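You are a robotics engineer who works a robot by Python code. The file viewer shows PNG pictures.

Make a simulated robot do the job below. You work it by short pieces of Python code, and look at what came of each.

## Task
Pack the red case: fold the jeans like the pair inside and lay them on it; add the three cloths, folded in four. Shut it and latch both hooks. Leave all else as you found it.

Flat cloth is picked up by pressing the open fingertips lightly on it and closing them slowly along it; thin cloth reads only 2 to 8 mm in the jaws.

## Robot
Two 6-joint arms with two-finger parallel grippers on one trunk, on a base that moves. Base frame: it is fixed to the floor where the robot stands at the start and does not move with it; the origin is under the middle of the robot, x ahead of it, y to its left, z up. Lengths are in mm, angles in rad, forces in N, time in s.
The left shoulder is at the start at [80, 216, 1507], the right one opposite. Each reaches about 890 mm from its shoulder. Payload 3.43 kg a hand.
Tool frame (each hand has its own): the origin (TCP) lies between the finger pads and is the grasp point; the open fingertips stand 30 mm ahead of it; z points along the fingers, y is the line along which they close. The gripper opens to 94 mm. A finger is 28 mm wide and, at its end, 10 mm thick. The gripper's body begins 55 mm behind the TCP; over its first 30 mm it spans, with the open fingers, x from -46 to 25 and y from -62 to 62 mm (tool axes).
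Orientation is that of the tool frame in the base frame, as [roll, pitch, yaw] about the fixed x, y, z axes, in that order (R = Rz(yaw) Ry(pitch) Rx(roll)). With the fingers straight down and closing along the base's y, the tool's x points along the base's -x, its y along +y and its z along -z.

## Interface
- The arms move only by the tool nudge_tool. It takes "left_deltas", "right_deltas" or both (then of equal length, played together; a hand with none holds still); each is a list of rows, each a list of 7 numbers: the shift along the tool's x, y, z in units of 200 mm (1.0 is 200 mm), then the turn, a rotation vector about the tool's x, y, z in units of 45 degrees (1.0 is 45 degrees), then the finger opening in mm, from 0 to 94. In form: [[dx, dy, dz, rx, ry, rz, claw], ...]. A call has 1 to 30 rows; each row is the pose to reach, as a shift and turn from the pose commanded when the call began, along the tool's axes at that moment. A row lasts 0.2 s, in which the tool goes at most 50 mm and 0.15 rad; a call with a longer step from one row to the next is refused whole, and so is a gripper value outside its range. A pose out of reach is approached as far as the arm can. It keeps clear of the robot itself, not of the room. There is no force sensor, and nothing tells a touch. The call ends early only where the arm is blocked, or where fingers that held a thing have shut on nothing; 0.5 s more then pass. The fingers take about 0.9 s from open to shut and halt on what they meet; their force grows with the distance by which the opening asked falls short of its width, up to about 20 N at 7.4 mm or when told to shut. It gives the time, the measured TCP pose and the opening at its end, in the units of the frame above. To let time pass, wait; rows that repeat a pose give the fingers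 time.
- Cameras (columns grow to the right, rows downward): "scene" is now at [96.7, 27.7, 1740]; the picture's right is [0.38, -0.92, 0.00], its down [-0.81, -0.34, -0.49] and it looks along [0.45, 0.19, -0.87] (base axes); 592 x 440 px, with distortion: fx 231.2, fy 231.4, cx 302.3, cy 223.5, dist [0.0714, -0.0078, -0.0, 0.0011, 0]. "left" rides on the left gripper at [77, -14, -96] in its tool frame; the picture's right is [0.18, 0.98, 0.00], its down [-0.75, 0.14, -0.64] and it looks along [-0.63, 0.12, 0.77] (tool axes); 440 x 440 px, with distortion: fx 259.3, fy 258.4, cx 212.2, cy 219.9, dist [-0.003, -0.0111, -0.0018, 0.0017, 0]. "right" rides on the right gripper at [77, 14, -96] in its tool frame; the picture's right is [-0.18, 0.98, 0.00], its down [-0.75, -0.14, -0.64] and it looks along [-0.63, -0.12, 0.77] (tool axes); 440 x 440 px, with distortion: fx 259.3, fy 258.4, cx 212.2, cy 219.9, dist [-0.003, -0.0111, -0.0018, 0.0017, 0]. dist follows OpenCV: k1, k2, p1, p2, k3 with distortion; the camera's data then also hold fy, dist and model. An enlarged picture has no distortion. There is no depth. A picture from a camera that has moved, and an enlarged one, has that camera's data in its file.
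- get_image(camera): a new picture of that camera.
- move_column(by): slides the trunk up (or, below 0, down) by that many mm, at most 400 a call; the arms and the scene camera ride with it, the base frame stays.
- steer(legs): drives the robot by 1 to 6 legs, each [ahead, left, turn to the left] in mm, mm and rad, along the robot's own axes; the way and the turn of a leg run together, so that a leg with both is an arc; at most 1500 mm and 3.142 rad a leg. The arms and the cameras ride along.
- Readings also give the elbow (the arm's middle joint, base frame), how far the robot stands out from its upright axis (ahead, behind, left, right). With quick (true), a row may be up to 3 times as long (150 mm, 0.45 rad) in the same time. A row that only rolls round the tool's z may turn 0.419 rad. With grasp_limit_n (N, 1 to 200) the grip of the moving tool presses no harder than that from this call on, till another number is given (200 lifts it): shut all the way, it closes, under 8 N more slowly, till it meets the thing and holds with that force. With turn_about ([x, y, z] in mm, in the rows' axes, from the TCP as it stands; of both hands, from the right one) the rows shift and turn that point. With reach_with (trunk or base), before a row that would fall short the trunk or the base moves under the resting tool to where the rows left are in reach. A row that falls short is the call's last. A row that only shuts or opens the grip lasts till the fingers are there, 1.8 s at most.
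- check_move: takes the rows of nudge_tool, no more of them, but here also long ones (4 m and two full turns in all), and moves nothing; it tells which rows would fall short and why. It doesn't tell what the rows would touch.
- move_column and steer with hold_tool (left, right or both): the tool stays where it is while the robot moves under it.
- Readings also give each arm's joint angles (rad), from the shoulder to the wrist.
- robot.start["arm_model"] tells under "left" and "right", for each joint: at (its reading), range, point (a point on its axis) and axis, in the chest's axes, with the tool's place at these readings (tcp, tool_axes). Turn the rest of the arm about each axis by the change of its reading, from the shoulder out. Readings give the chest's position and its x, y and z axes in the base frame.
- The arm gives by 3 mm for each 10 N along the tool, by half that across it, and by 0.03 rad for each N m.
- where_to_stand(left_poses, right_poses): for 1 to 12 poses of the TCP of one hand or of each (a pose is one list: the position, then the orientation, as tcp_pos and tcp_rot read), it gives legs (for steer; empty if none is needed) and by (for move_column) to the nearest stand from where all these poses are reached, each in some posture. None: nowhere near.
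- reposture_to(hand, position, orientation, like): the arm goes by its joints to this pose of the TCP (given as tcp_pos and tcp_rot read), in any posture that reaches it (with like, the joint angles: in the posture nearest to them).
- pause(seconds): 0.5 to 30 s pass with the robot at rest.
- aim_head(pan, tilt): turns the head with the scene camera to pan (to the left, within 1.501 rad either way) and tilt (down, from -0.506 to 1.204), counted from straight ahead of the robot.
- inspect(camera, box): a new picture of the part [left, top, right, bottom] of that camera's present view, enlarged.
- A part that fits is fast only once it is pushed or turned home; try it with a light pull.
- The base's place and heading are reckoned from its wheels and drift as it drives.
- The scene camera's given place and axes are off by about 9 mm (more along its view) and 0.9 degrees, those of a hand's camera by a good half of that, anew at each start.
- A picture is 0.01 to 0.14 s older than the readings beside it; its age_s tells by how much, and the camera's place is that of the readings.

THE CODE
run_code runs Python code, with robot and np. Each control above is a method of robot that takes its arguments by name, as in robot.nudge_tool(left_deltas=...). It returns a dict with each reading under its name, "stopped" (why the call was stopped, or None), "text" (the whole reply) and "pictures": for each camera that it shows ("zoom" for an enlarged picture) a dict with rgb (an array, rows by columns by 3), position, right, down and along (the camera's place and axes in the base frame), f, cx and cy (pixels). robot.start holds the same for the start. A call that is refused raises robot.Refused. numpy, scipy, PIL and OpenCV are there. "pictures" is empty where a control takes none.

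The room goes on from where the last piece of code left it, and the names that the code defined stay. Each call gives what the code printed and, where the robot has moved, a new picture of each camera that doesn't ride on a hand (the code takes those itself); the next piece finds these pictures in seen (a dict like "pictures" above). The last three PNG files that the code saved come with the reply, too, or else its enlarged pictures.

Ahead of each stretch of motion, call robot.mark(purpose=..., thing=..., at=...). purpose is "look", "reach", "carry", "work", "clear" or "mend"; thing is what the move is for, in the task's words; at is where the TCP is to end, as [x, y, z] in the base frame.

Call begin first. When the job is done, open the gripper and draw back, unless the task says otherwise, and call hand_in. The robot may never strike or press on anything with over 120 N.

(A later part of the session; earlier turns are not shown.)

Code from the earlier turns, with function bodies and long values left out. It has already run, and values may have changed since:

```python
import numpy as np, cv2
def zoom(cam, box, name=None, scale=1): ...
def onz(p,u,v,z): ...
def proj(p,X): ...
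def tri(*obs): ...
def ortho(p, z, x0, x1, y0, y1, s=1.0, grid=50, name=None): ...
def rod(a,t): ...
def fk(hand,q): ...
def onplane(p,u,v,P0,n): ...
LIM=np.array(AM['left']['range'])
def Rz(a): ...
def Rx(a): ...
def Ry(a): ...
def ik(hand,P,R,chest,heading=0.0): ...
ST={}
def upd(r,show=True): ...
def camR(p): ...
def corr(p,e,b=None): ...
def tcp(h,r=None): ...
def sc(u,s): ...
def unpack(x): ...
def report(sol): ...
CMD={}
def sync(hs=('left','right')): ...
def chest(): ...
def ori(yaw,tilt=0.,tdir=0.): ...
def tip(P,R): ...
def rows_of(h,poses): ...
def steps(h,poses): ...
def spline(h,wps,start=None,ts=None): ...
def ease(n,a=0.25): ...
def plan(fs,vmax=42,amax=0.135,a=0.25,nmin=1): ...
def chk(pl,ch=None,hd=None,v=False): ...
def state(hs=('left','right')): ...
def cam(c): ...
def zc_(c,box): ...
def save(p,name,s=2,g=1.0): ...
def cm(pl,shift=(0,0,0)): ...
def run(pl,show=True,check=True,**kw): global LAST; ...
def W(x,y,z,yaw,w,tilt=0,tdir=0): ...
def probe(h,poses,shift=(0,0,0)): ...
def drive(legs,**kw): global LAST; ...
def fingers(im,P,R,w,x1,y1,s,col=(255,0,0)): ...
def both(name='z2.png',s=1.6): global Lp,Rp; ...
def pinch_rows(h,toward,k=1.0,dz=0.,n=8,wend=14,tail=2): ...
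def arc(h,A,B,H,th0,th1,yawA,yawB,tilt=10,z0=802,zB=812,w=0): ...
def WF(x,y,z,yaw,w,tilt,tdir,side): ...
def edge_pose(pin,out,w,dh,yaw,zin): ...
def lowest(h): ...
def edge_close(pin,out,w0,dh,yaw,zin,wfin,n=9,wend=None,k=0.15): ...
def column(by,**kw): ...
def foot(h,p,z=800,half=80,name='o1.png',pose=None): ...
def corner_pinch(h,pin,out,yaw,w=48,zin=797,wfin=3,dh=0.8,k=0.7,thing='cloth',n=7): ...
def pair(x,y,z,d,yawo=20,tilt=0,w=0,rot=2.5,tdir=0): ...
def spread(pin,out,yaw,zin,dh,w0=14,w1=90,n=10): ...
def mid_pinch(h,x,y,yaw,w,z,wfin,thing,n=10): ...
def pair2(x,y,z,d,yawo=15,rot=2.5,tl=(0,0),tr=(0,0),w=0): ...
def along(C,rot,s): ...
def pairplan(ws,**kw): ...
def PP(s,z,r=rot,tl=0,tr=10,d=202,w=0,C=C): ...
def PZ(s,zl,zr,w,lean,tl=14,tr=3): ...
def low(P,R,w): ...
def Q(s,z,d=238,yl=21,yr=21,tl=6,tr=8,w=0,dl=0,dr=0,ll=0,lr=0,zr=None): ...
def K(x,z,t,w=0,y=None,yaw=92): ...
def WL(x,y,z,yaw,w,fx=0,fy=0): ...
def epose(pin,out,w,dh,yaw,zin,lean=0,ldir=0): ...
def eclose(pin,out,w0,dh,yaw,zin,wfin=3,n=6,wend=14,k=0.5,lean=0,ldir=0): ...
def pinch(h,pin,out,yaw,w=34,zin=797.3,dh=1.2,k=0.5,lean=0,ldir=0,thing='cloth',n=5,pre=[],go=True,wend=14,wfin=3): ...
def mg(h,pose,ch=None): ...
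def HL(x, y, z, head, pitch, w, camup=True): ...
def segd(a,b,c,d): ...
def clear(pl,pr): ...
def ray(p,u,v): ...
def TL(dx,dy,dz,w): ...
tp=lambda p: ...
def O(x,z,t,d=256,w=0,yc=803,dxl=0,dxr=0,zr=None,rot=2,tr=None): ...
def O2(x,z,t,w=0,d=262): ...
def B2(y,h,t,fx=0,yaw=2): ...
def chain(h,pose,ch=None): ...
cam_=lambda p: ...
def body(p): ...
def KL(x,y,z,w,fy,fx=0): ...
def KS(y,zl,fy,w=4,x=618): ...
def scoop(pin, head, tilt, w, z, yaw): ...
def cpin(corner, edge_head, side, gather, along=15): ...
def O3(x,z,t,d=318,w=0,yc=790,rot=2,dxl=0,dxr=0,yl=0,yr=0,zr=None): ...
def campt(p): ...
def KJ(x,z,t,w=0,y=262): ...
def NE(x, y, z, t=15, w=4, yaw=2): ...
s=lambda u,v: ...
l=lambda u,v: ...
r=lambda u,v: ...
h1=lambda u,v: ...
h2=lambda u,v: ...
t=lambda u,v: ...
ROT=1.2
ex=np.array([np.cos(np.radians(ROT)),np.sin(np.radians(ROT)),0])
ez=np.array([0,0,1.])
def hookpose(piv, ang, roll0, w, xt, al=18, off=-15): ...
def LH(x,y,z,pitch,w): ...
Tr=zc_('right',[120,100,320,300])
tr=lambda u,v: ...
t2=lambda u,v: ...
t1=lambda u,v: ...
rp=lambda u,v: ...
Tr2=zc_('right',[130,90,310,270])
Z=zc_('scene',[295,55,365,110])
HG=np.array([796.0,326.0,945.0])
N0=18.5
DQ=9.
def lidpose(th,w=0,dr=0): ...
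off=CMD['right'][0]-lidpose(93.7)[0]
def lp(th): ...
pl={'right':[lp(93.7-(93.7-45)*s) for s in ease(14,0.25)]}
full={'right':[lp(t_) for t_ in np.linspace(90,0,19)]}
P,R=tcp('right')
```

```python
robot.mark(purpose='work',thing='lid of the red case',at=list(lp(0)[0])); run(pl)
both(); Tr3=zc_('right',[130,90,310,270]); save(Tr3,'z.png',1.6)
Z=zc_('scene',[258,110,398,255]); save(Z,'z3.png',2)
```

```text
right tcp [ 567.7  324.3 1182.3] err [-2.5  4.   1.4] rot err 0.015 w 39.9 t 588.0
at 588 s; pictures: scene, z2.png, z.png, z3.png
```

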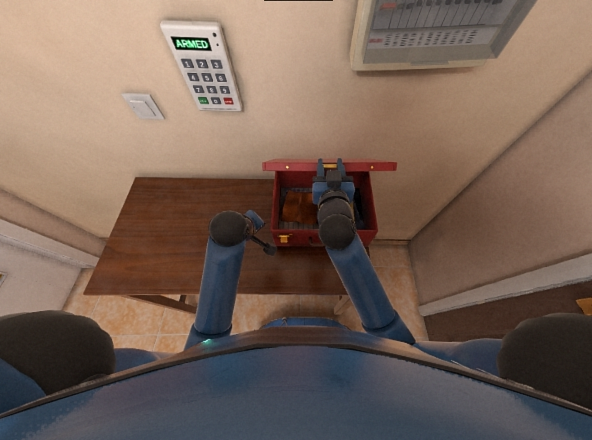

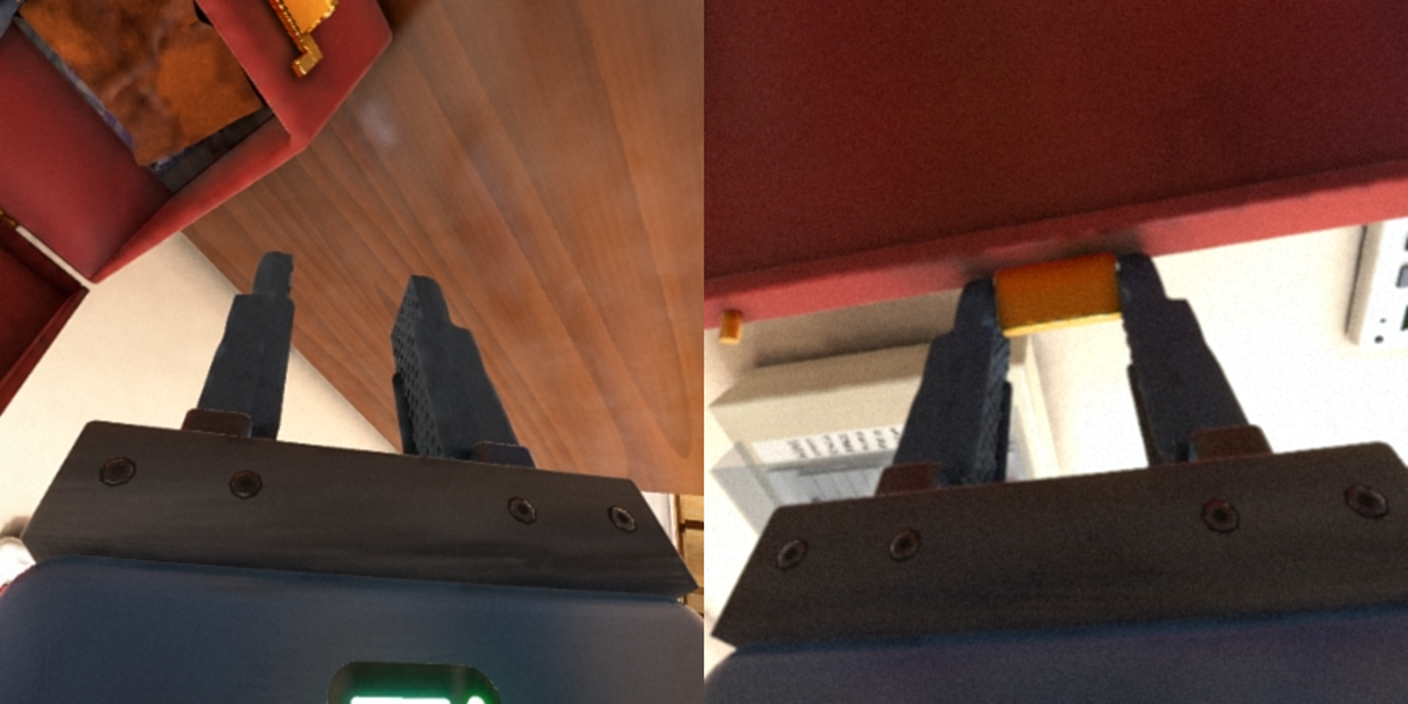

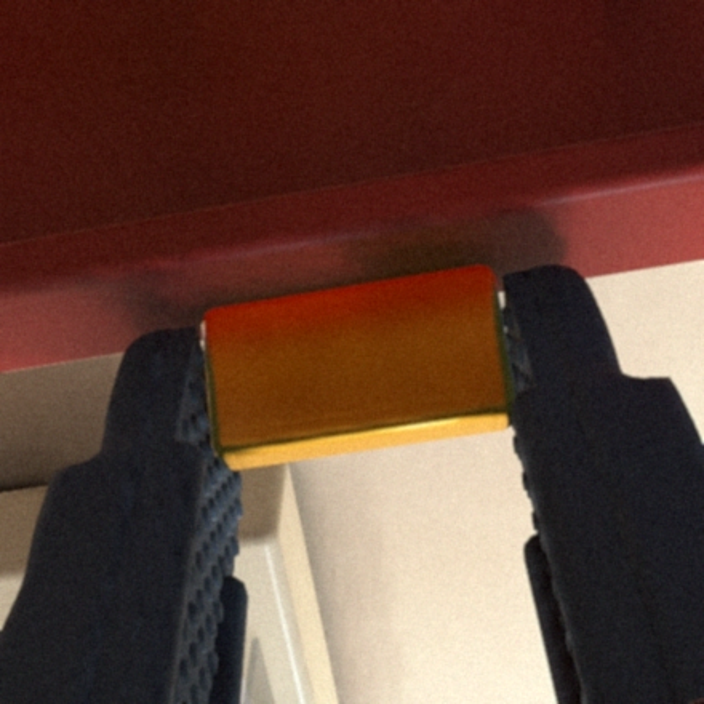

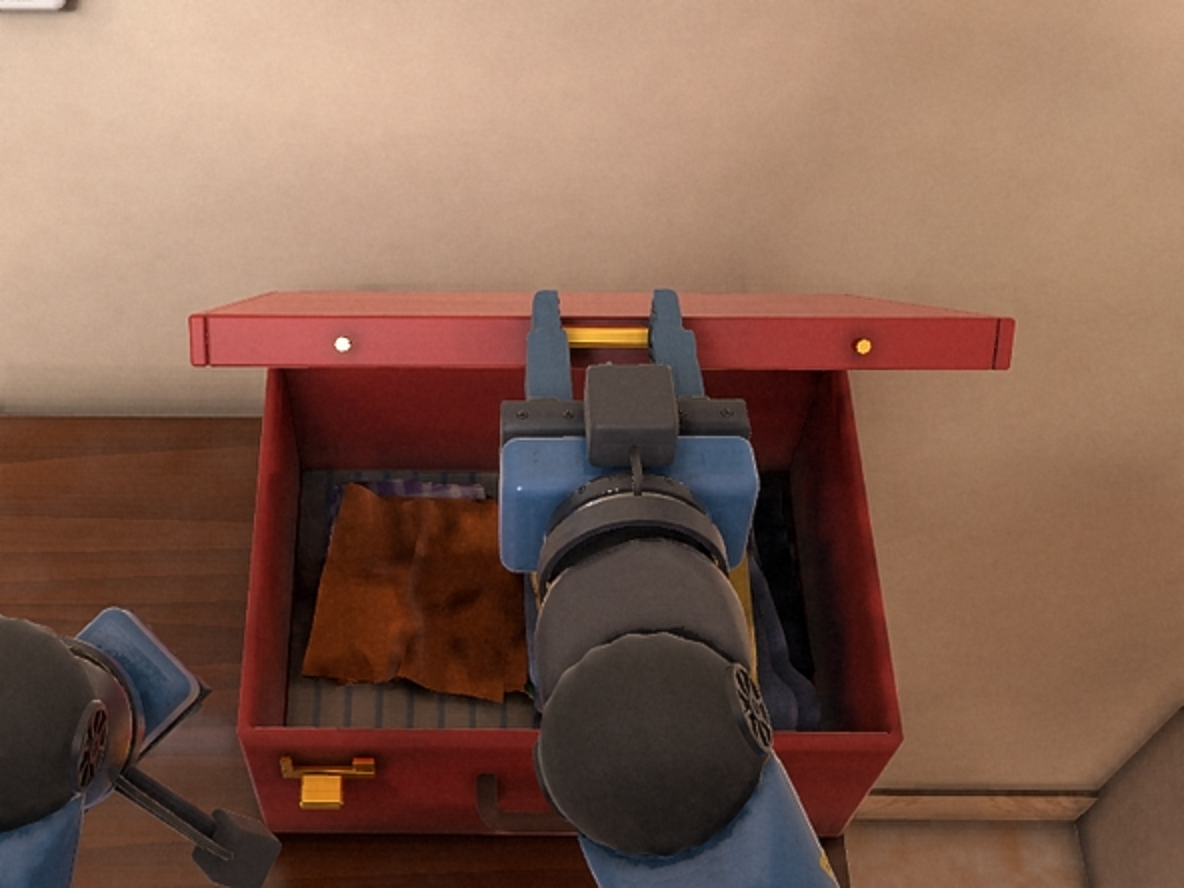

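```python
def lp2(th):
    k=np.clip((45-th)/8,0,1); P,R,w=lidpose(th,0,3.5*k); return (P+np.array([0,off[1]+2*k,0]),R,w)
pl={'right':[lp2(45-(45-6)*s) for s in ease(12,0.25)]}; print(steps('right',pl['right']))
run(pl)
both(); Tr3=zc_('right',[130,60,330,260]); save(Tr3,'z.png',1.6)
Z=zc_('scene',[258,150,388,255]); save(Z,'z3.png',2)
```

```text
(np.float64(21.293719445182994), 0.002935128912509632)
right tcp [ 469.9  322.  1000.8] err [-0.7  1.8  0.1] rot err 0.005 w 39.9 t 590.6
at 591 s; pictures: scene, z2.png, z.png, z3.png
```

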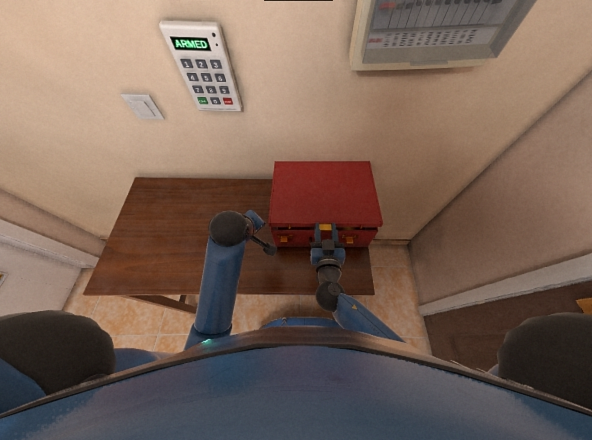

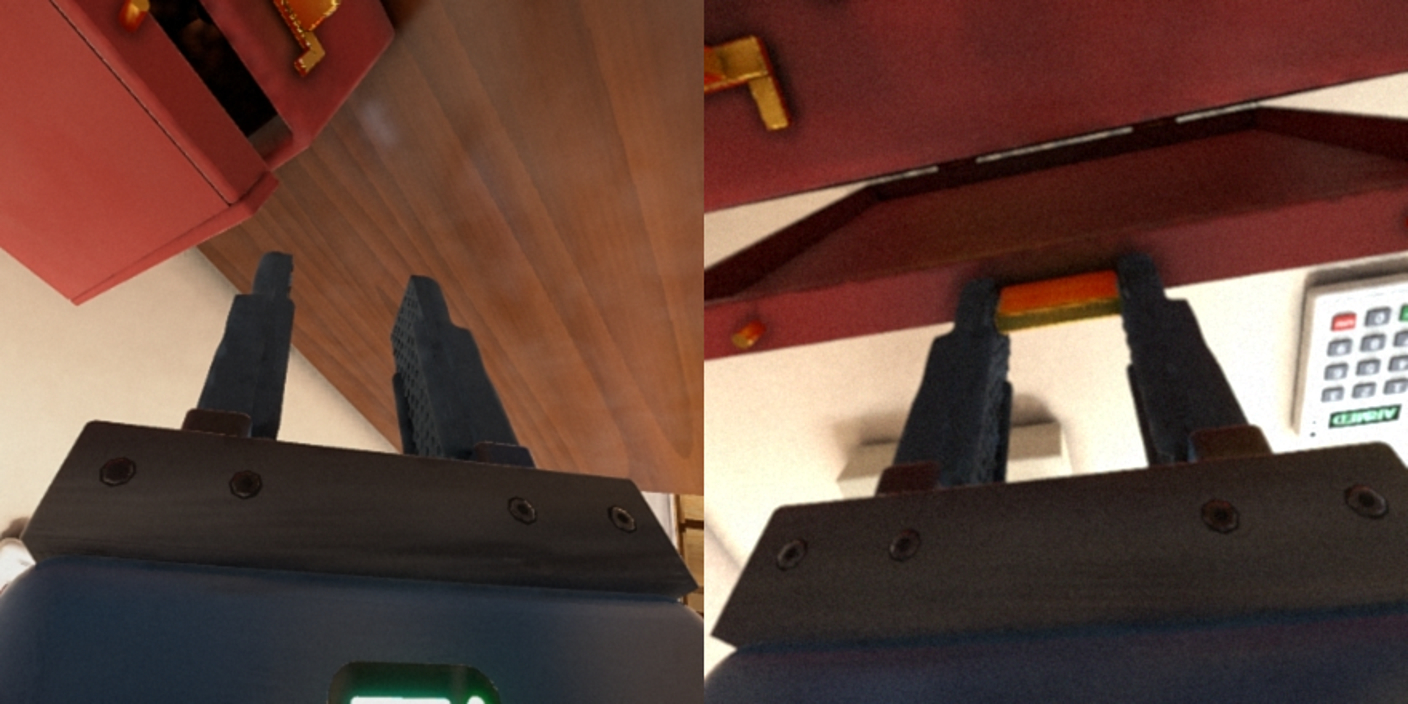

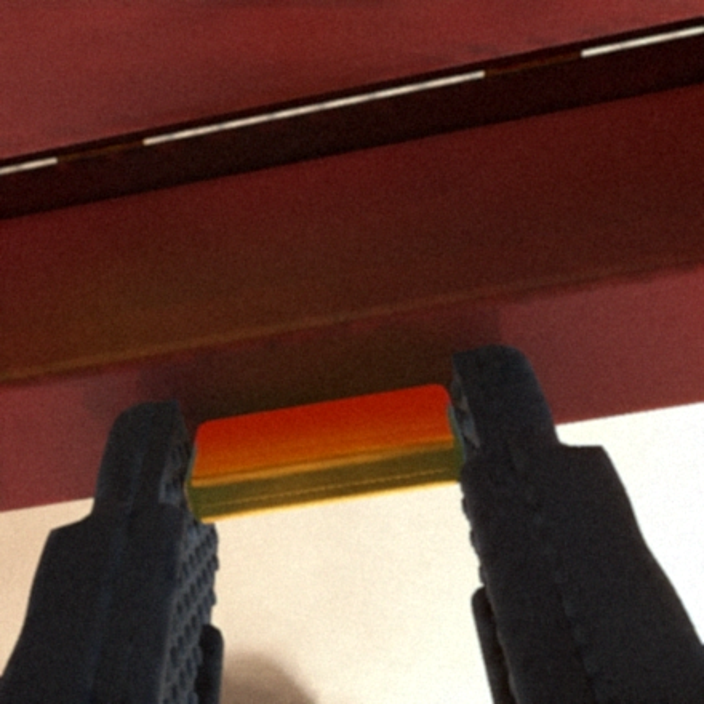

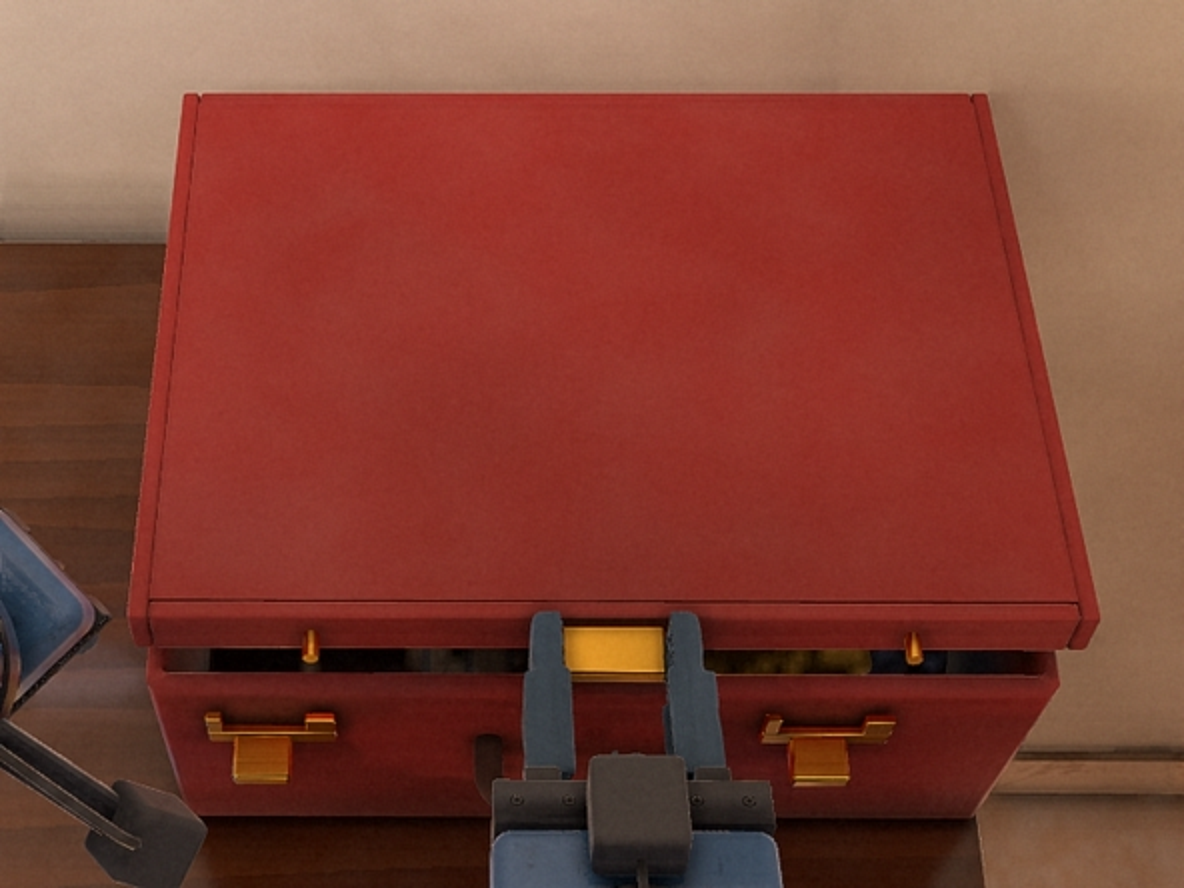

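```python
def onx(p,u,v,x):
    o,d=ray(p,u,v); return (o+d*(x-o[0])/d[0]).round(1)
a=onx(Tr3,340/1.6,92/1.6,505); b=onx(Tr3,340/1.6,328/1.6,505); print('rim',a,'lid edge',b,'gap',b[2]-a[2])
print('scene rim',onx(Z,450/2,684/2,505),'lid low',onx(Z,450/2,645/2,505))
```

```text
rim [505.  332.3 945.6] lid edge [505.  327.2 977.6] gap 32.0
scene rim [505.  382.8 937.7] lid low [505.  383.2 973.3]
at 591 s; pictures: none, as the robot has not moved
```

```python
pl={'right':[lp2(t_) for t_ in(5,3.4,1.8,0.5,-0.4)]}
run(pl)
both(); Tr3=zc_('right',[130,60,330,260]); save(Tr3,'z.png',1.6)
Z=zc_('scene',[265,205,385,255]); save(Z,'z3.png',2)
```

```text
right tcp [466.8 321.9 970.1] err [-0.3  1.8  3.7] rot err 0.008 w 39.9 t 592.0
at 592 s; pictures: scene, z2.png, z.png, z3.png
```

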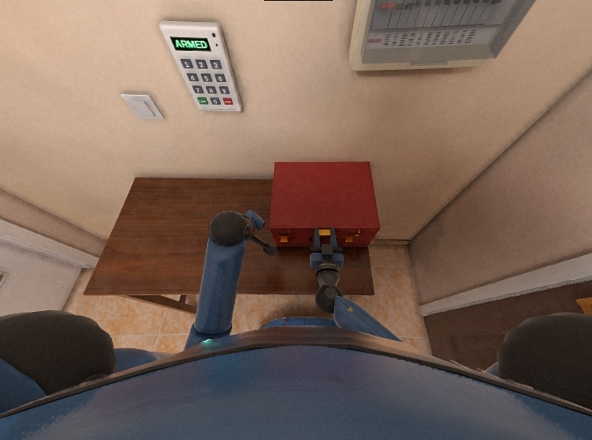

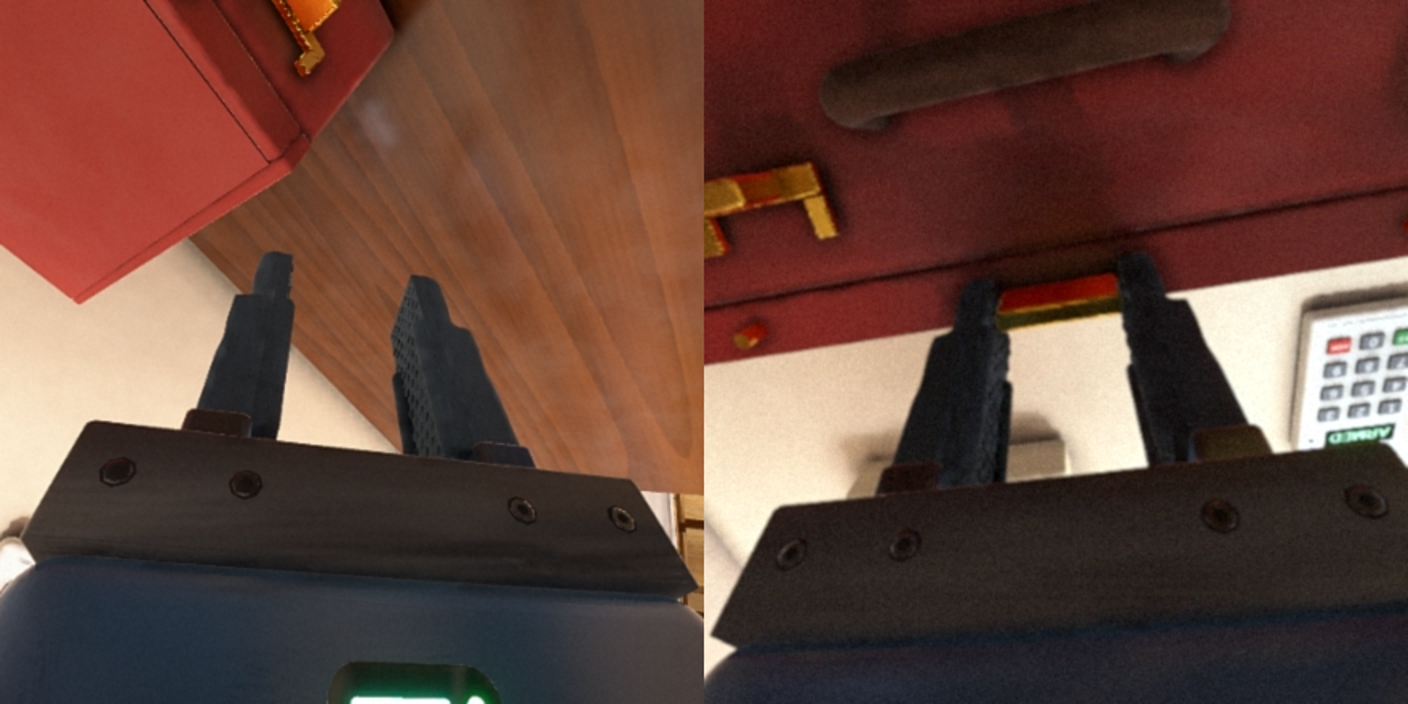

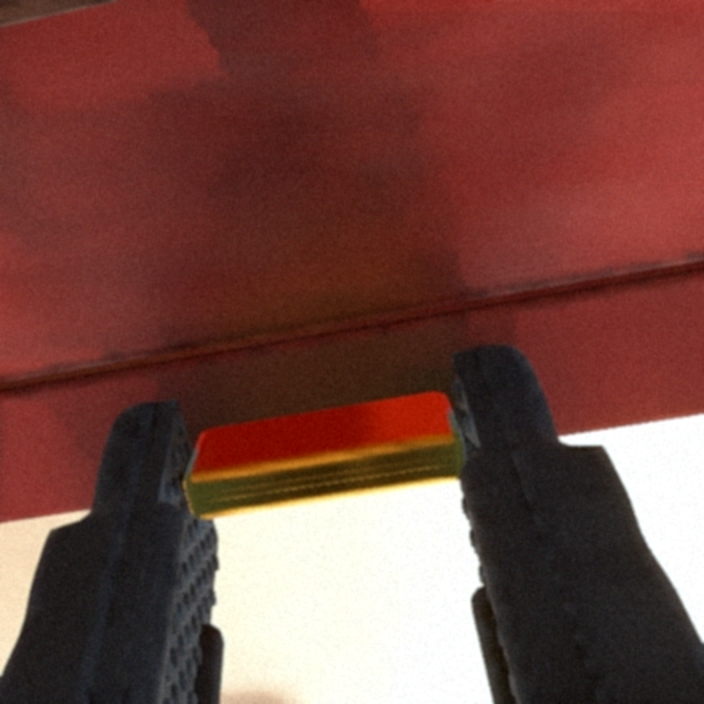

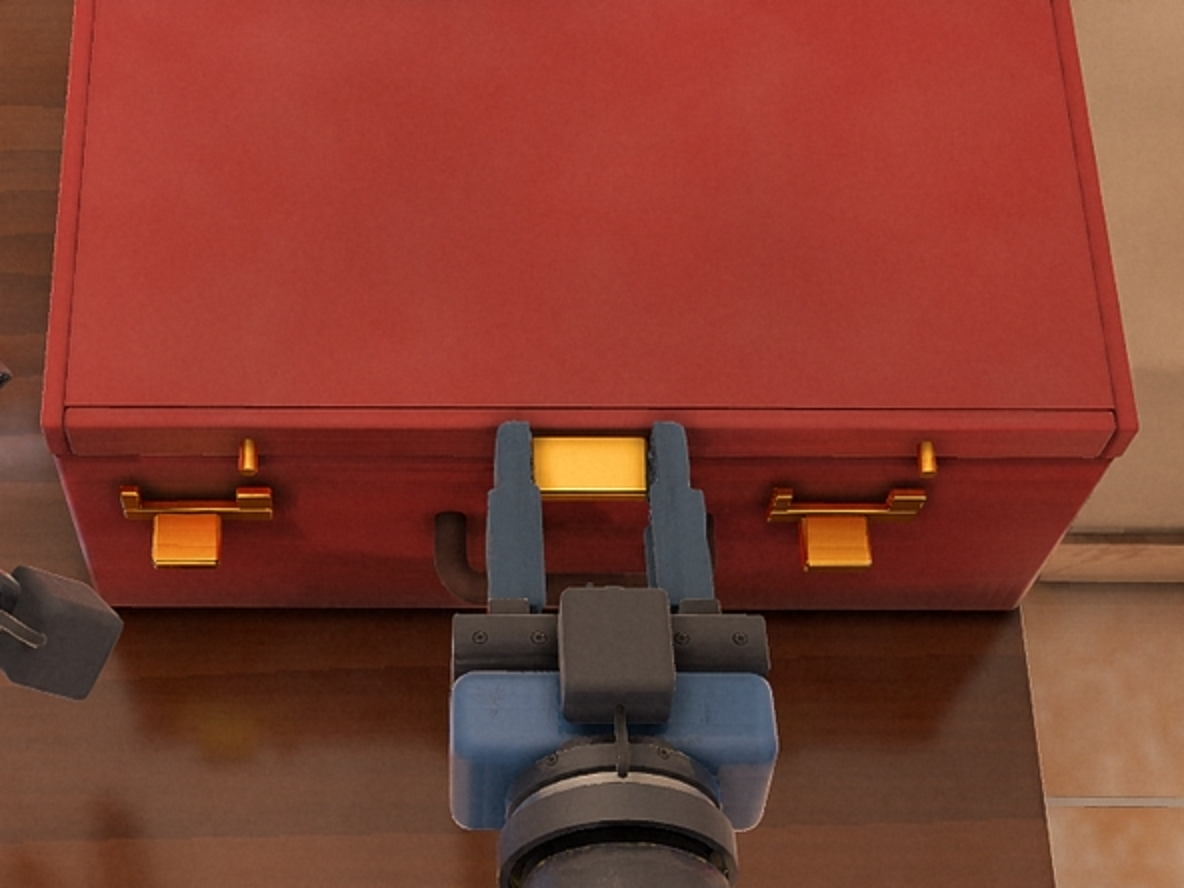

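```python
PL=np.array([503.5,436.5,919]); PR=np.array([508.5,208,919])
preL=hookpose(PL,0,1,26,-62); preR=hookpose(PR,0,-1,26,-62)
P,R=CMD['right']; P=P+[0,0,3]
rows=[(P,R,48.),(P,R,56.),(P-8*R[:,2],R,56.)]
mid=hookpose(PR+[0,45,22],48,-1,40,-70)
fr=spline('right',[(P-45*R[:,2],R,54),mid,preR],start=rows[-1],ts=[0.22,0.6,1])
midL=W(440,495,965,-25,34,58,0)
n=20
fl=spline('left',[W(452,520,1000,10,38,40,0),midL,preL],ts=[0.3,0.6,1])
el=ease(n+3,0.25)
pl={'right':rows+[fr(s) for s in ease(n,0.25)],'left':[fl(s) for s in el]}
print(steps('right',pl['right']),steps('left',pl['left'])); chk(pl,v=True); cm(pl)
print([clear(a,b)[0] if clear(a,b) else None for a,b in zip(pl['left'],pl['right'])])
print([np.round(tp(p)).tolist() for p in pl['left'][::3]]); print([np.round(campt(p)).tolist() for p in pl['left'][::3]])
print([np.round(tp(p)).tolist() for p in pl['right'][::3]]); print([np.round(campt(p)).tolist() for p in pl['right'][::3]])
```

```text
(np.float64(12.340523649267237), 0.12770701843860965) (np.float64(11.837019631594302), 0.165228025913919)
right n 23 min margin 0.61 at 16 max dq 0.09 min elbow z 1094 q end [-0.6, -0.53, 0.0, 1.52, -2.25, -0.81, 0.87]
[0.71, 0.71, 0.69, 0.68, 0.67, 0.65, 0.64, 0.63, 0.64, 0.66, 0.65, 0.64, 0.63, 0.63, 0.62, 0.62, 0.61, 0.61, 0.61, 0.61, 0.62, 0.62, 0.61]
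left n 23 min margin 0.17 at 2 max dq 0.16 min elbow z 1079 q end [-1.1, -0.36, 0.0, 1.43, -1.81, -1.16, 0.55]
[0.18, 0.18, 0.17, 0.17, 0.17, 0.17, 0.18, 0.19, 0.21, 0.24, 0.28, 0.32, 0.37, 0.44, 0.52, 0.6, 0.66, 0.69, 0.72, 0.75, 0.77, 0.77, 0.77]
check: left hand would fall short: row 20, 21, 22, 23 (row 20: the arm would meet the robot's body; short by 11.0 mm and 0.157 rad; no clear posture reaches the last pose from here; it does with the base -100.0 mm ahead and 0.0 to the left; it does with the tool turned by [0.0, 0.262, 0.0] rad about the base axes; with reach_with the robot looks for a place from which the rows are in reach)
[231, 229, 227, 223, 219, 214, 209, 204, 200, 200, 202, 206, 211, 215, 217, 218, 217, 214, 214, 218, 222, 226, 229]
[[469.0, 539.0, 1019.0], [463.0, 534.0, 1015.0], [454.0, 523.0, 1003.0], [446.0, 511.0, 988.0], [440.0, 497.0, 968.0], [441.0, 484.0, 946.0], [441.0, 467.0, 922.0], [441.0, 455.0, 906.0]]
[[350.0, 472.0, 1101.0], [329.0, 479.0, 1080.0], [302.0, 498.0, 1044.0], [287.0, 515.0, 1003.0], [285.0, 534.0, 962.0], [294.0, 545.0, 933.0], [305.0, 550.0, 913.0], [312.0, 548.0, 905.0]]
[[496.0, 321.0, 962.0], [485.0, 321.0, 965.0], [463.0, 320.0, 972.0], [447.0, 314.0, 971.0], [439.0, 288.0, 954.0], [438.0, 265.0, 936.0], [441.0, 242.0, 918.0], [445.0, 227.0, 906.0]]
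[[350.0, 318.0, 899.0], [340.0, 318.0, 902.0], [317.0, 317.0, 908.0], [306.0, 295.0, 900.0], [308.0, 238.0, 879.0], [314.0, 186.0, 876.0], [317.0, 146.0, 891.0], [321.0, 127.0, 902.0]]
at 592 s; pictures: scene
```

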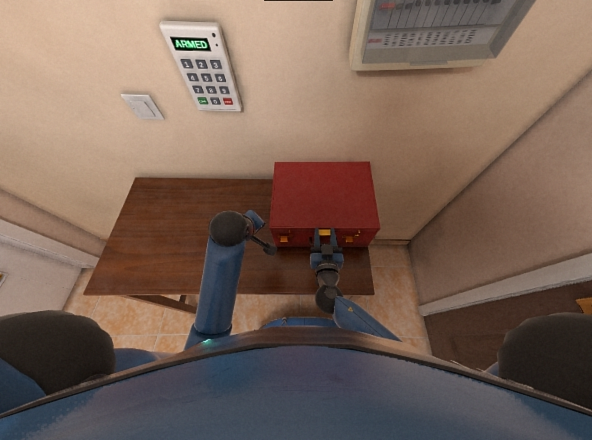

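```python
robot.mark(purpose='clear',thing='lid of the red case',at=[378,321,970])
run({'right':rows[:2]},show=False)
drive([[-90,0,0]]); c0,h0=chest()
preL=hookpose(PL,0,1,26,-60); preR=hookpose(PR,0,-1,26,-60)
ws=[{'left':W(400,520,1000,8,38,41,0),'right':hookpose(PR+[0,85,12],72,-1,48,-92)},{'left':W(420,492,962,-30,33,62,0),'right':hookpose(PR+[0,42,8],40,-1,38,-76)},{'left':preL,'right':preR}]
pl=pairplan(ws,ts=[0.3,0.6,1],vmax=30,amax=0.145); chk(pl); ok=cm(pl)
print([clear(a,b)[0] if clear(a,b) else None for a,b in zip(pl['left'],pl['right'])])
print([np.round(campt(p)).tolist() for p in pl['right'][::3]])
```

```text
t 594.4 stopped: None
  left [365.2, 538.4, 1047.7] [-2.81, 0.316, -2.307] w 39.5 q [-0.251, -0.201, 0.0, 2.386, -0.101, -1.744, 0.976]
  right [374.9, 318.4, 970.4] [3.136, 1.328, -3.131] w 55.9 q [-0.838, -0.41, 0.0, 1.862, -1.347, -0.834, 1.51]
  base [-38.3, 378.3, 0.019] chest [-39.7, 378.8, 1440.8]
left n 25 min margin 0.18 at 0 max dq 0.17 min elbow z 1079 q end [-0.73, -0.22, 0.0, 1.32, -2.03, -0.84, 0.64]
right n 25 min margin 0.29 at 24 max dq 0.09 min elbow z 1087 q end [-0.3, -0.33, 0.0, 1.41, -2.57, -0.57, 1.07]
check: every row is in reach
[232, 232, 231, 230, 229, 228, 227, 225, 223, 223, 223, 224, 225, 226, 226, 227, 227, 227, 225, 222, 221, 222, 225, 227, 229]
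[[259.0, 316.0, 897.0], [267.0, 307.0, 882.0], [282.0, 289.0, 860.0], [295.0, 259.0, 852.0], [304.0, 215.0, 859.0], [311.0, 179.0, 870.0], [317.0, 151.0, 884.0], [322.0, 132.0, 898.0], [324.0, 125.0, 904.0]]
at 594 s; pictures: scene
```

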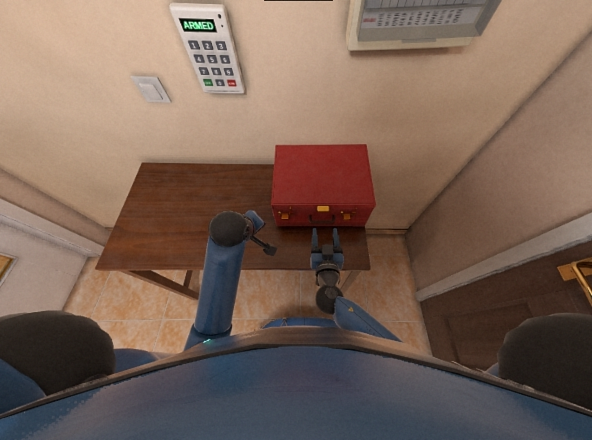

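```python
K1=zc_('scene',[270,196,380,232]); save(K1,'z.png',2)
KL_=zc_('scene',[272,202,304,226]); KR_=zc_('scene',[336,202,368,226]); save(np.hstack([KL_['rgb'],KR_['rgb']]),'z2.png',1.3)
both('z3.png')
full={h:pl[h][::3]+[hookpose(pv,0,r0,26,x) for x in(-45,-30,-13)]+[hookpose(pv,a,r0,0,-13) for a in range(10,101,10)] for h,pv,r0 in(('left',PL,1),('right',PR,-1))}
chk(full,v=True); cm(full); print(LIM)
```

```text
left n 22 min margin 0.18 at 0 max dq 0.49 min elbow z 1077 q end [-0.63, -0.16, 0.0, 1.4, -1.99, -0.7, -1.22]
[0.18, 0.19, 0.23, 0.31, 0.44, 0.63, 0.82, 0.89, 0.83, 0.8, 0.77, 0.73, 0.74, 0.74, 0.75, 0.77, 0.78, 0.8, 0.82, 0.84, 0.86, 0.87]
right n 22 min margin 0.2 at 21 max dq 0.26 min elbow z 1079 q end [-0.21, -0.28, 0.0, 1.5, -2.59, -0.4, 2.8]
[0.71, 0.76, 0.79, 0.81, 0.8, 0.66, 0.51, 0.36, 0.29, 0.26, 0.24, 0.21, 0.24, 0.26, 0.28, 0.3, 0.31, 0.32, 0.32, 0.31, 0.29, 0.2]
check: left hand would fall short: row 17, 18, 19, 20, 21, 22 (row 17: joint 4 at its end (1 is at the shoulder); short by 1.0 mm and 0.733 rad; another posture of the arm reaches the last pose; with reach_with the robot looks for a place from which the rows are in reach)
[[-1.9  1.9]
 [-1.2  2.2]
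 [ 0.   0. ]
 [ 0.   2.6]
 [-2.9  2.9]
 [-2.   2. ]
 [-3.   3. ]]
at 594 s; pictures: scene, z.png, z2.png, z3.png
```

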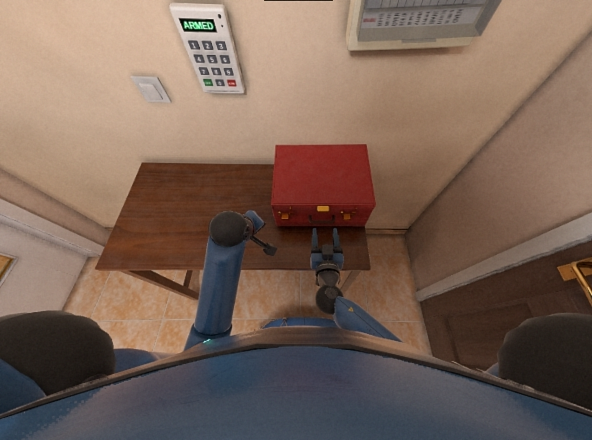

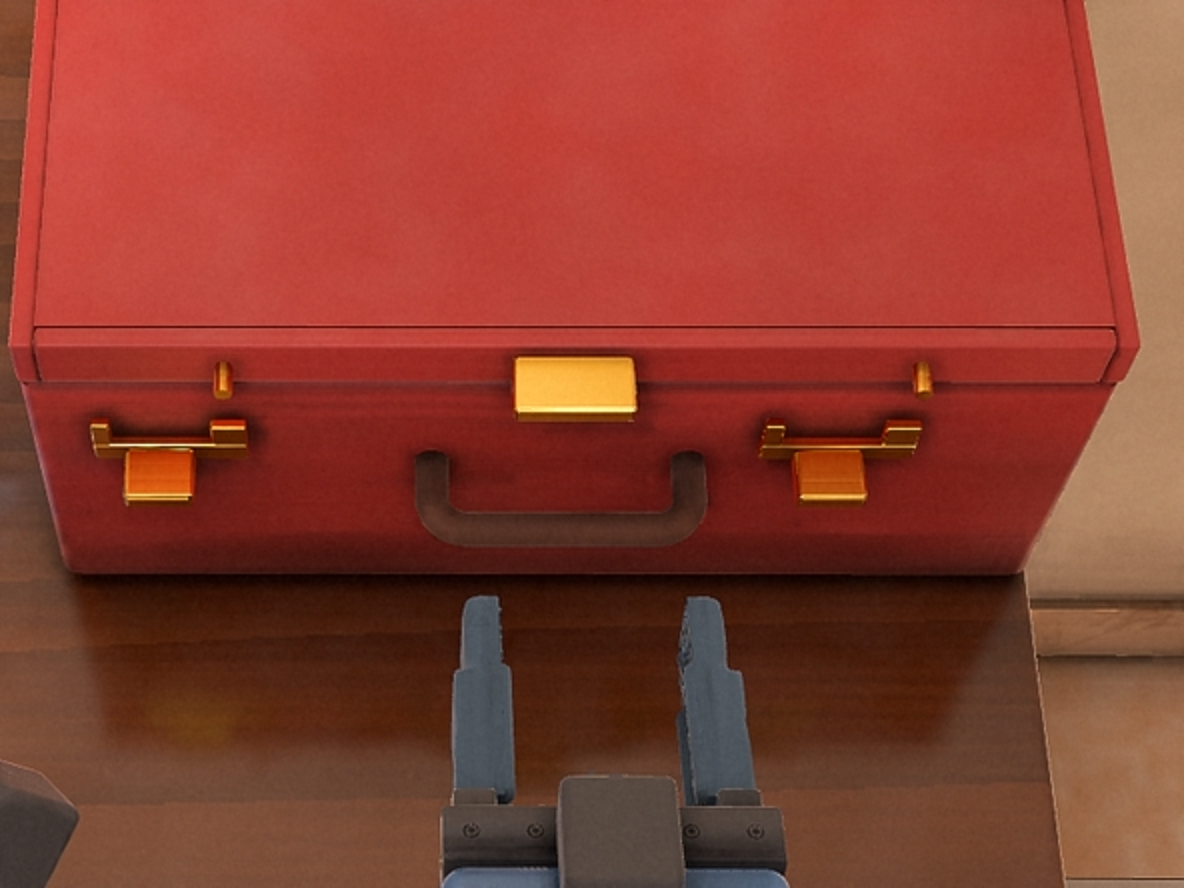

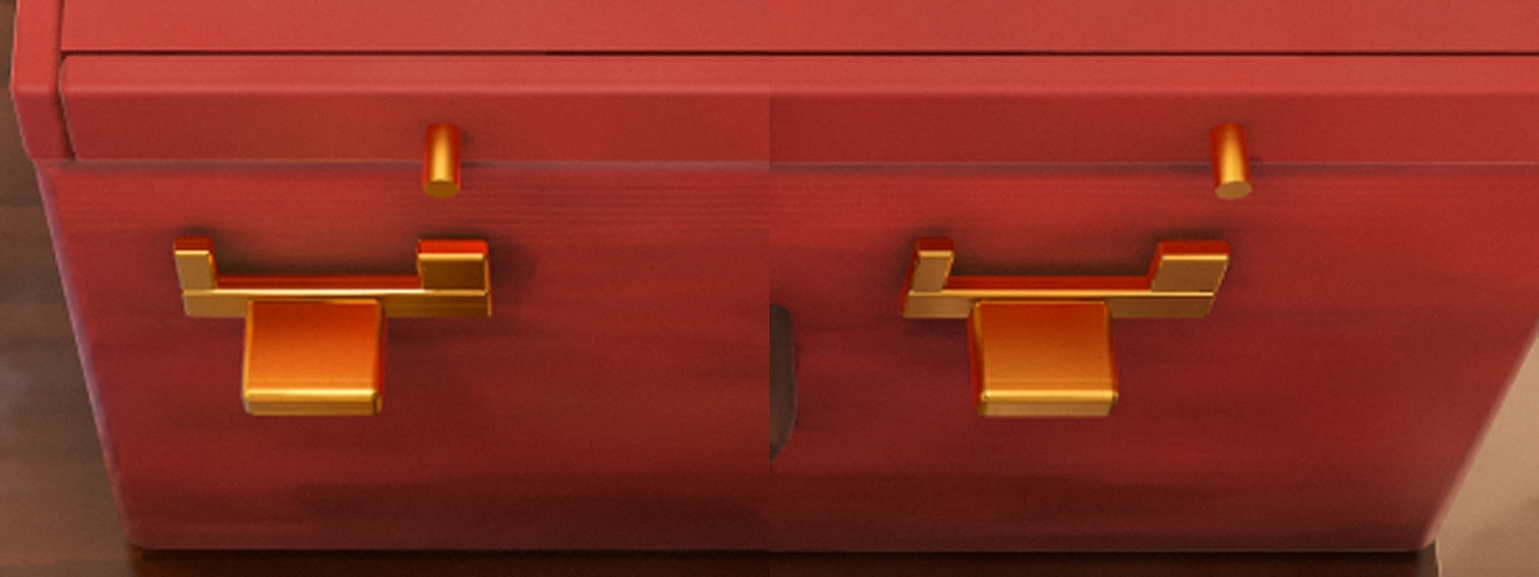

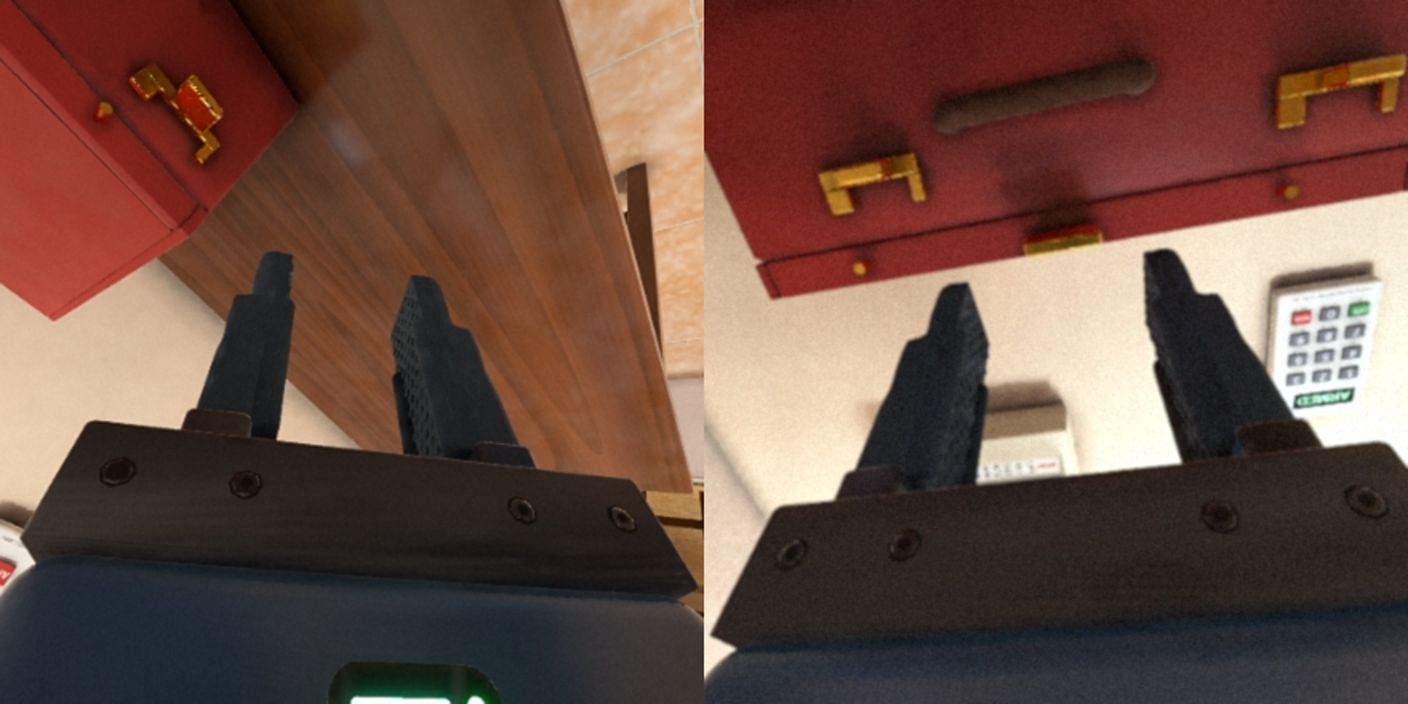

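```python
RL=zc_('right',[340,25,440,135]); RR=zc_('right',[55,80,165,190])
save(np.hstack([RL['rgb'],RR['rgb']]),'z.png',1.7); print(RL['rgb'].shape)
LL=zc_('left',[50,25,150,115]); save(LL,'z2.png',1.7)
```

```text
(440, 440, 3)
at 594 s; pictures: z.png, z2.png
```

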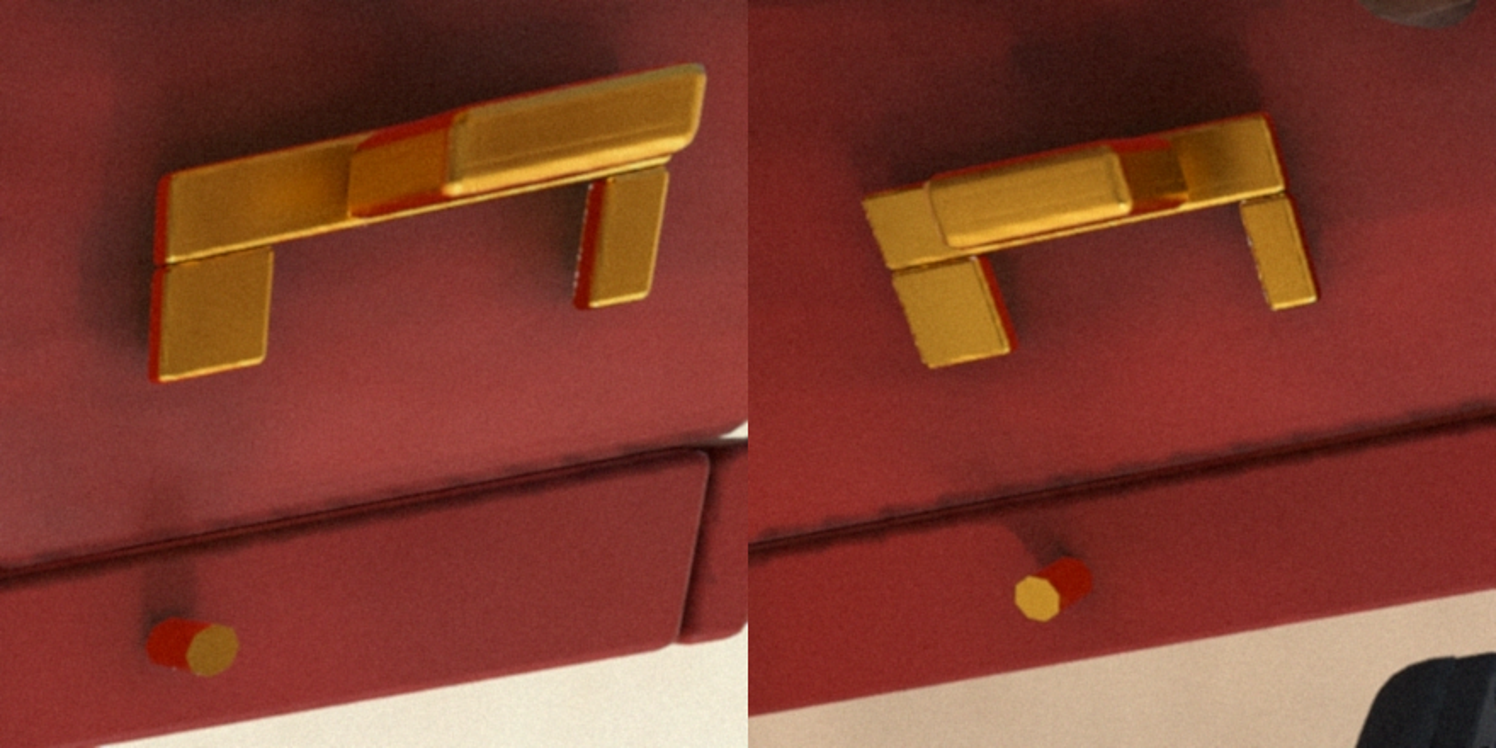

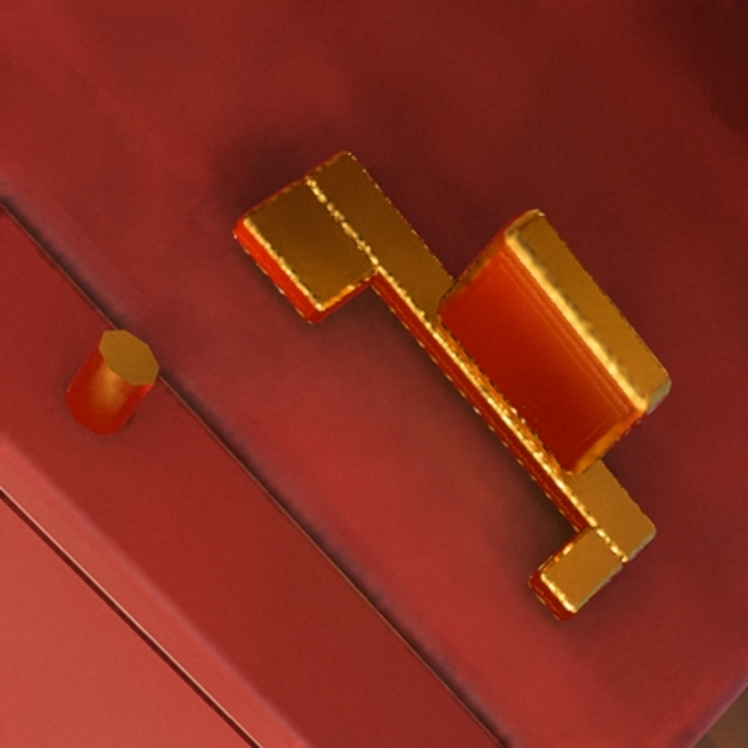

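```python
wL=KL_['rgb'].shape[1]*1.3
sl=lambda u,v:(KL_,u/1.3,v/1.3); sr=lambda u,v:(KR_,(u-wL)/1.3,v/1.3)
rl=lambda u,v:(RL,u/1.7,v/1.7); rr=lambda u,v:(RR,(u-748)/1.7,v/1.7); ll=lambda u,v:(LL,u/1.7,v/1.7)
FL={'pin':((441,189),(213,650),(129,358)),'block top R':((487,256),(161,378),(243,224)),'block top L':((420,256),(264,361),(317,306)),'bar low R':((491,316),(171,175),(349,153)),
 'bar low L':((185,316),None,(655,532)),'nose top L':((176,252),(648,296),(571,610)),'nose top R':((209,252),(591,306),(540,572)),'tab top R':((380,394),(447,192),(512,236)),'tab top L':((245,394),(692,140),(645,408)),'tab low R':((378,413),(457,113),(540,211))}
for k,(a,b,c) in FL.items():
    print('L',k,'S+R',tri(sl(*a),rl(*b))[0] if b else None,'L+R',tri(ll(*c),rl(*b)) if b else None,'S+L',tri(sl(*a),ll(*c))[0])
FR={'pin':((1234,190),(1037,598)),'block top R':((1228,256),(930,366)),'block top L':((1162,256),(1010,349)),'bar low R':((1212,316),(864,197)),'bar low L':((904,316),(1265,114)),'nose top L':((919,252),(1315,299)),'nose top R':((952,252),(1275,308)),'tab top R':((1117,395),(948,245)),'tab top L':((984,395),(1131,210)),'tab low R':((1113,415),(928,181))}
for k,(a,b) in FR.items(): print('R',k,tri(sr(*a),rr(*b)))
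```

```text
L pin S+R [489.3 435.3 957. ] L+R (array([489.2, 436. , 956.6]), [0.9, 0.9]) S+L [491.4 435.9 953.9]
L block top R S+R [494.3 429.5 926.7] L+R (array([495.1, 430.9, 926.3]), [0.7, 0.7]) S+L [496.9 430.2 923.5]
L block top L S+R [493.9 440.7 927. ] L+R (array([493.8, 441.4, 926.7]), [0.5, 0.5]) S+L [495.9 441.1 924.1]
L bar low R S+R [494.  429.5 906.6] L+R (array([494.8, 430.8, 906.1]), [0.9, 0.9]) S+L [497.  430.3 902.5]
L bar low L S+R None L+R None S+L [493.7 482.5 905.9]
L nose top L S+R [493.4 481.6 928.1] L+R (array([493.1, 482.1, 927.8]), [0.5, 0.5]) S+L [495.1 482.3 925.5]
L nose top R S+R [493.7 476.  928. ] L+R (array([493.4, 476.5, 927.6]), [0.7, 0.7]) S+L [495.5 476.8 924.9]
L tab top R S+R [474.3 447.3 914.2] L+R (array([474.9, 448.9, 913.6]), [1.0, 1.0]) S+L [478.  448.4 908.7]
L tab top L S+R [474. 470. 914.] L+R (array([474.4, 471. , 913.8]), [0.5, 0.5]) S+L [475.7 470.8 911.5]
L tab low R S+R [474.4 447.8 907.4] L+R (array([474.9, 448.8, 907. ]), [0.8, 0.8]) S+L [476.7 448.6 903.7]
R pin (array([493.5, 205.4, 956.5]), [0.4, 0.4])
R block top R (array([498.9, 200. , 926.2]), [0.5, 0.5])
R block top L (array([498.8, 211.2, 926.1]), [0.5, 0.5])
R bar low R (array([499.1, 199.2, 905.7]), [1.0, 1.0])
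R bar low L (array([497.8, 252.2, 906. ]), [0.9, 0.9])
R nose top L (array([498. , 252.3, 927.3]), [0.5, 0.5])
R nose top R (array([498.1, 246.8, 927.4]), [0.5, 0.5])
R tab top R (array([479. , 218.1, 913.3]), [0.7, 0.7])
R tab top L (array([478.3, 240.6, 913.6]), [0.6, 0.6])
R tab low R (array([479. , 217.9, 906.5]), [1.1, 1.1])
at 594 s; pictures: none, as the robot has not moved
```

```python
PL=np.array([494.3,435.6,919.3]); PR=np.array([498.7,205.4,919.0])
def HP(h,ang,w,xt,d=(0,0,0)): return hookpose((PL if h=='left' else PR)+np.array(d,float),ang,1 if h=='left' else -1,w,xt,19,-9)
preL=HP('left',0,26,-48); preR=HP('right',0,26,-48)
ws=[{'left':W(400,520,1000,8,38,41,0),'right':HP('right',72,48,-82,(0,88,14))},{'left':W(420,492,964,-30,33,62,0),'right':HP('right',40,38,-66,(0,44,9))},{'left':preL,'right':preR}]
pl=pairplan(ws,ts=[0.3,0.6,1],vmax=30,amax=0.148); chk(pl)
print([np.round(campt(p)).tolist() for p in pl['right'][::3]])
robot.mark(purpose='reach',thing='hooks of the red case',at=list(preR[0])); run(pl)
both(); A=zc_('left',[120,60,300,240]); B=zc_('right',[120,60,300,240]); save(np.hstack([A['rgb'],B['rgb']]),'z.png',1.7)
print(ST['left_joint angles'],ST['right_joint angles'])
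```

```text
left n 24 min margin 0.18 at 0 max dq 0.18 min elbow z 1079 q end [-0.72, -0.22, 0.0, 1.35, -2.02, -0.82, 0.62]
right n 24 min margin 0.29 at 23 max dq 0.1 min elbow z 1087 q end [-0.29, -0.34, 0.0, 1.44, -2.57, -0.54, 1.07]
[[259.0, 316.0, 897.0], [268.0, 305.0, 883.0], [284.0, 283.0, 862.0], [296.0, 247.0, 858.0], [305.0, 204.0, 867.0], [313.0, 169.0, 880.0], [320.0, 142.0, 895.0], [325.0, 127.0, 907.0]]
left tcp [418.  452.6 909.5] err [ 2.1 -0.4 -0.8] rot err 0.004 w 27.4 t 599.8
right tcp [422.3 222.6 909.1] err [ 2.  -0.2 -0.9] rot err 0.004 w 25.8 t 599.8
[-0.719, -0.222, 0.0, 1.349, -2.025, -0.826, 0.625] [-0.291, -0.342, 0.0, 1.44, -2.564, -0.546, 1.059]
at 600 s; pictures: scene, z2.png, z.png
```

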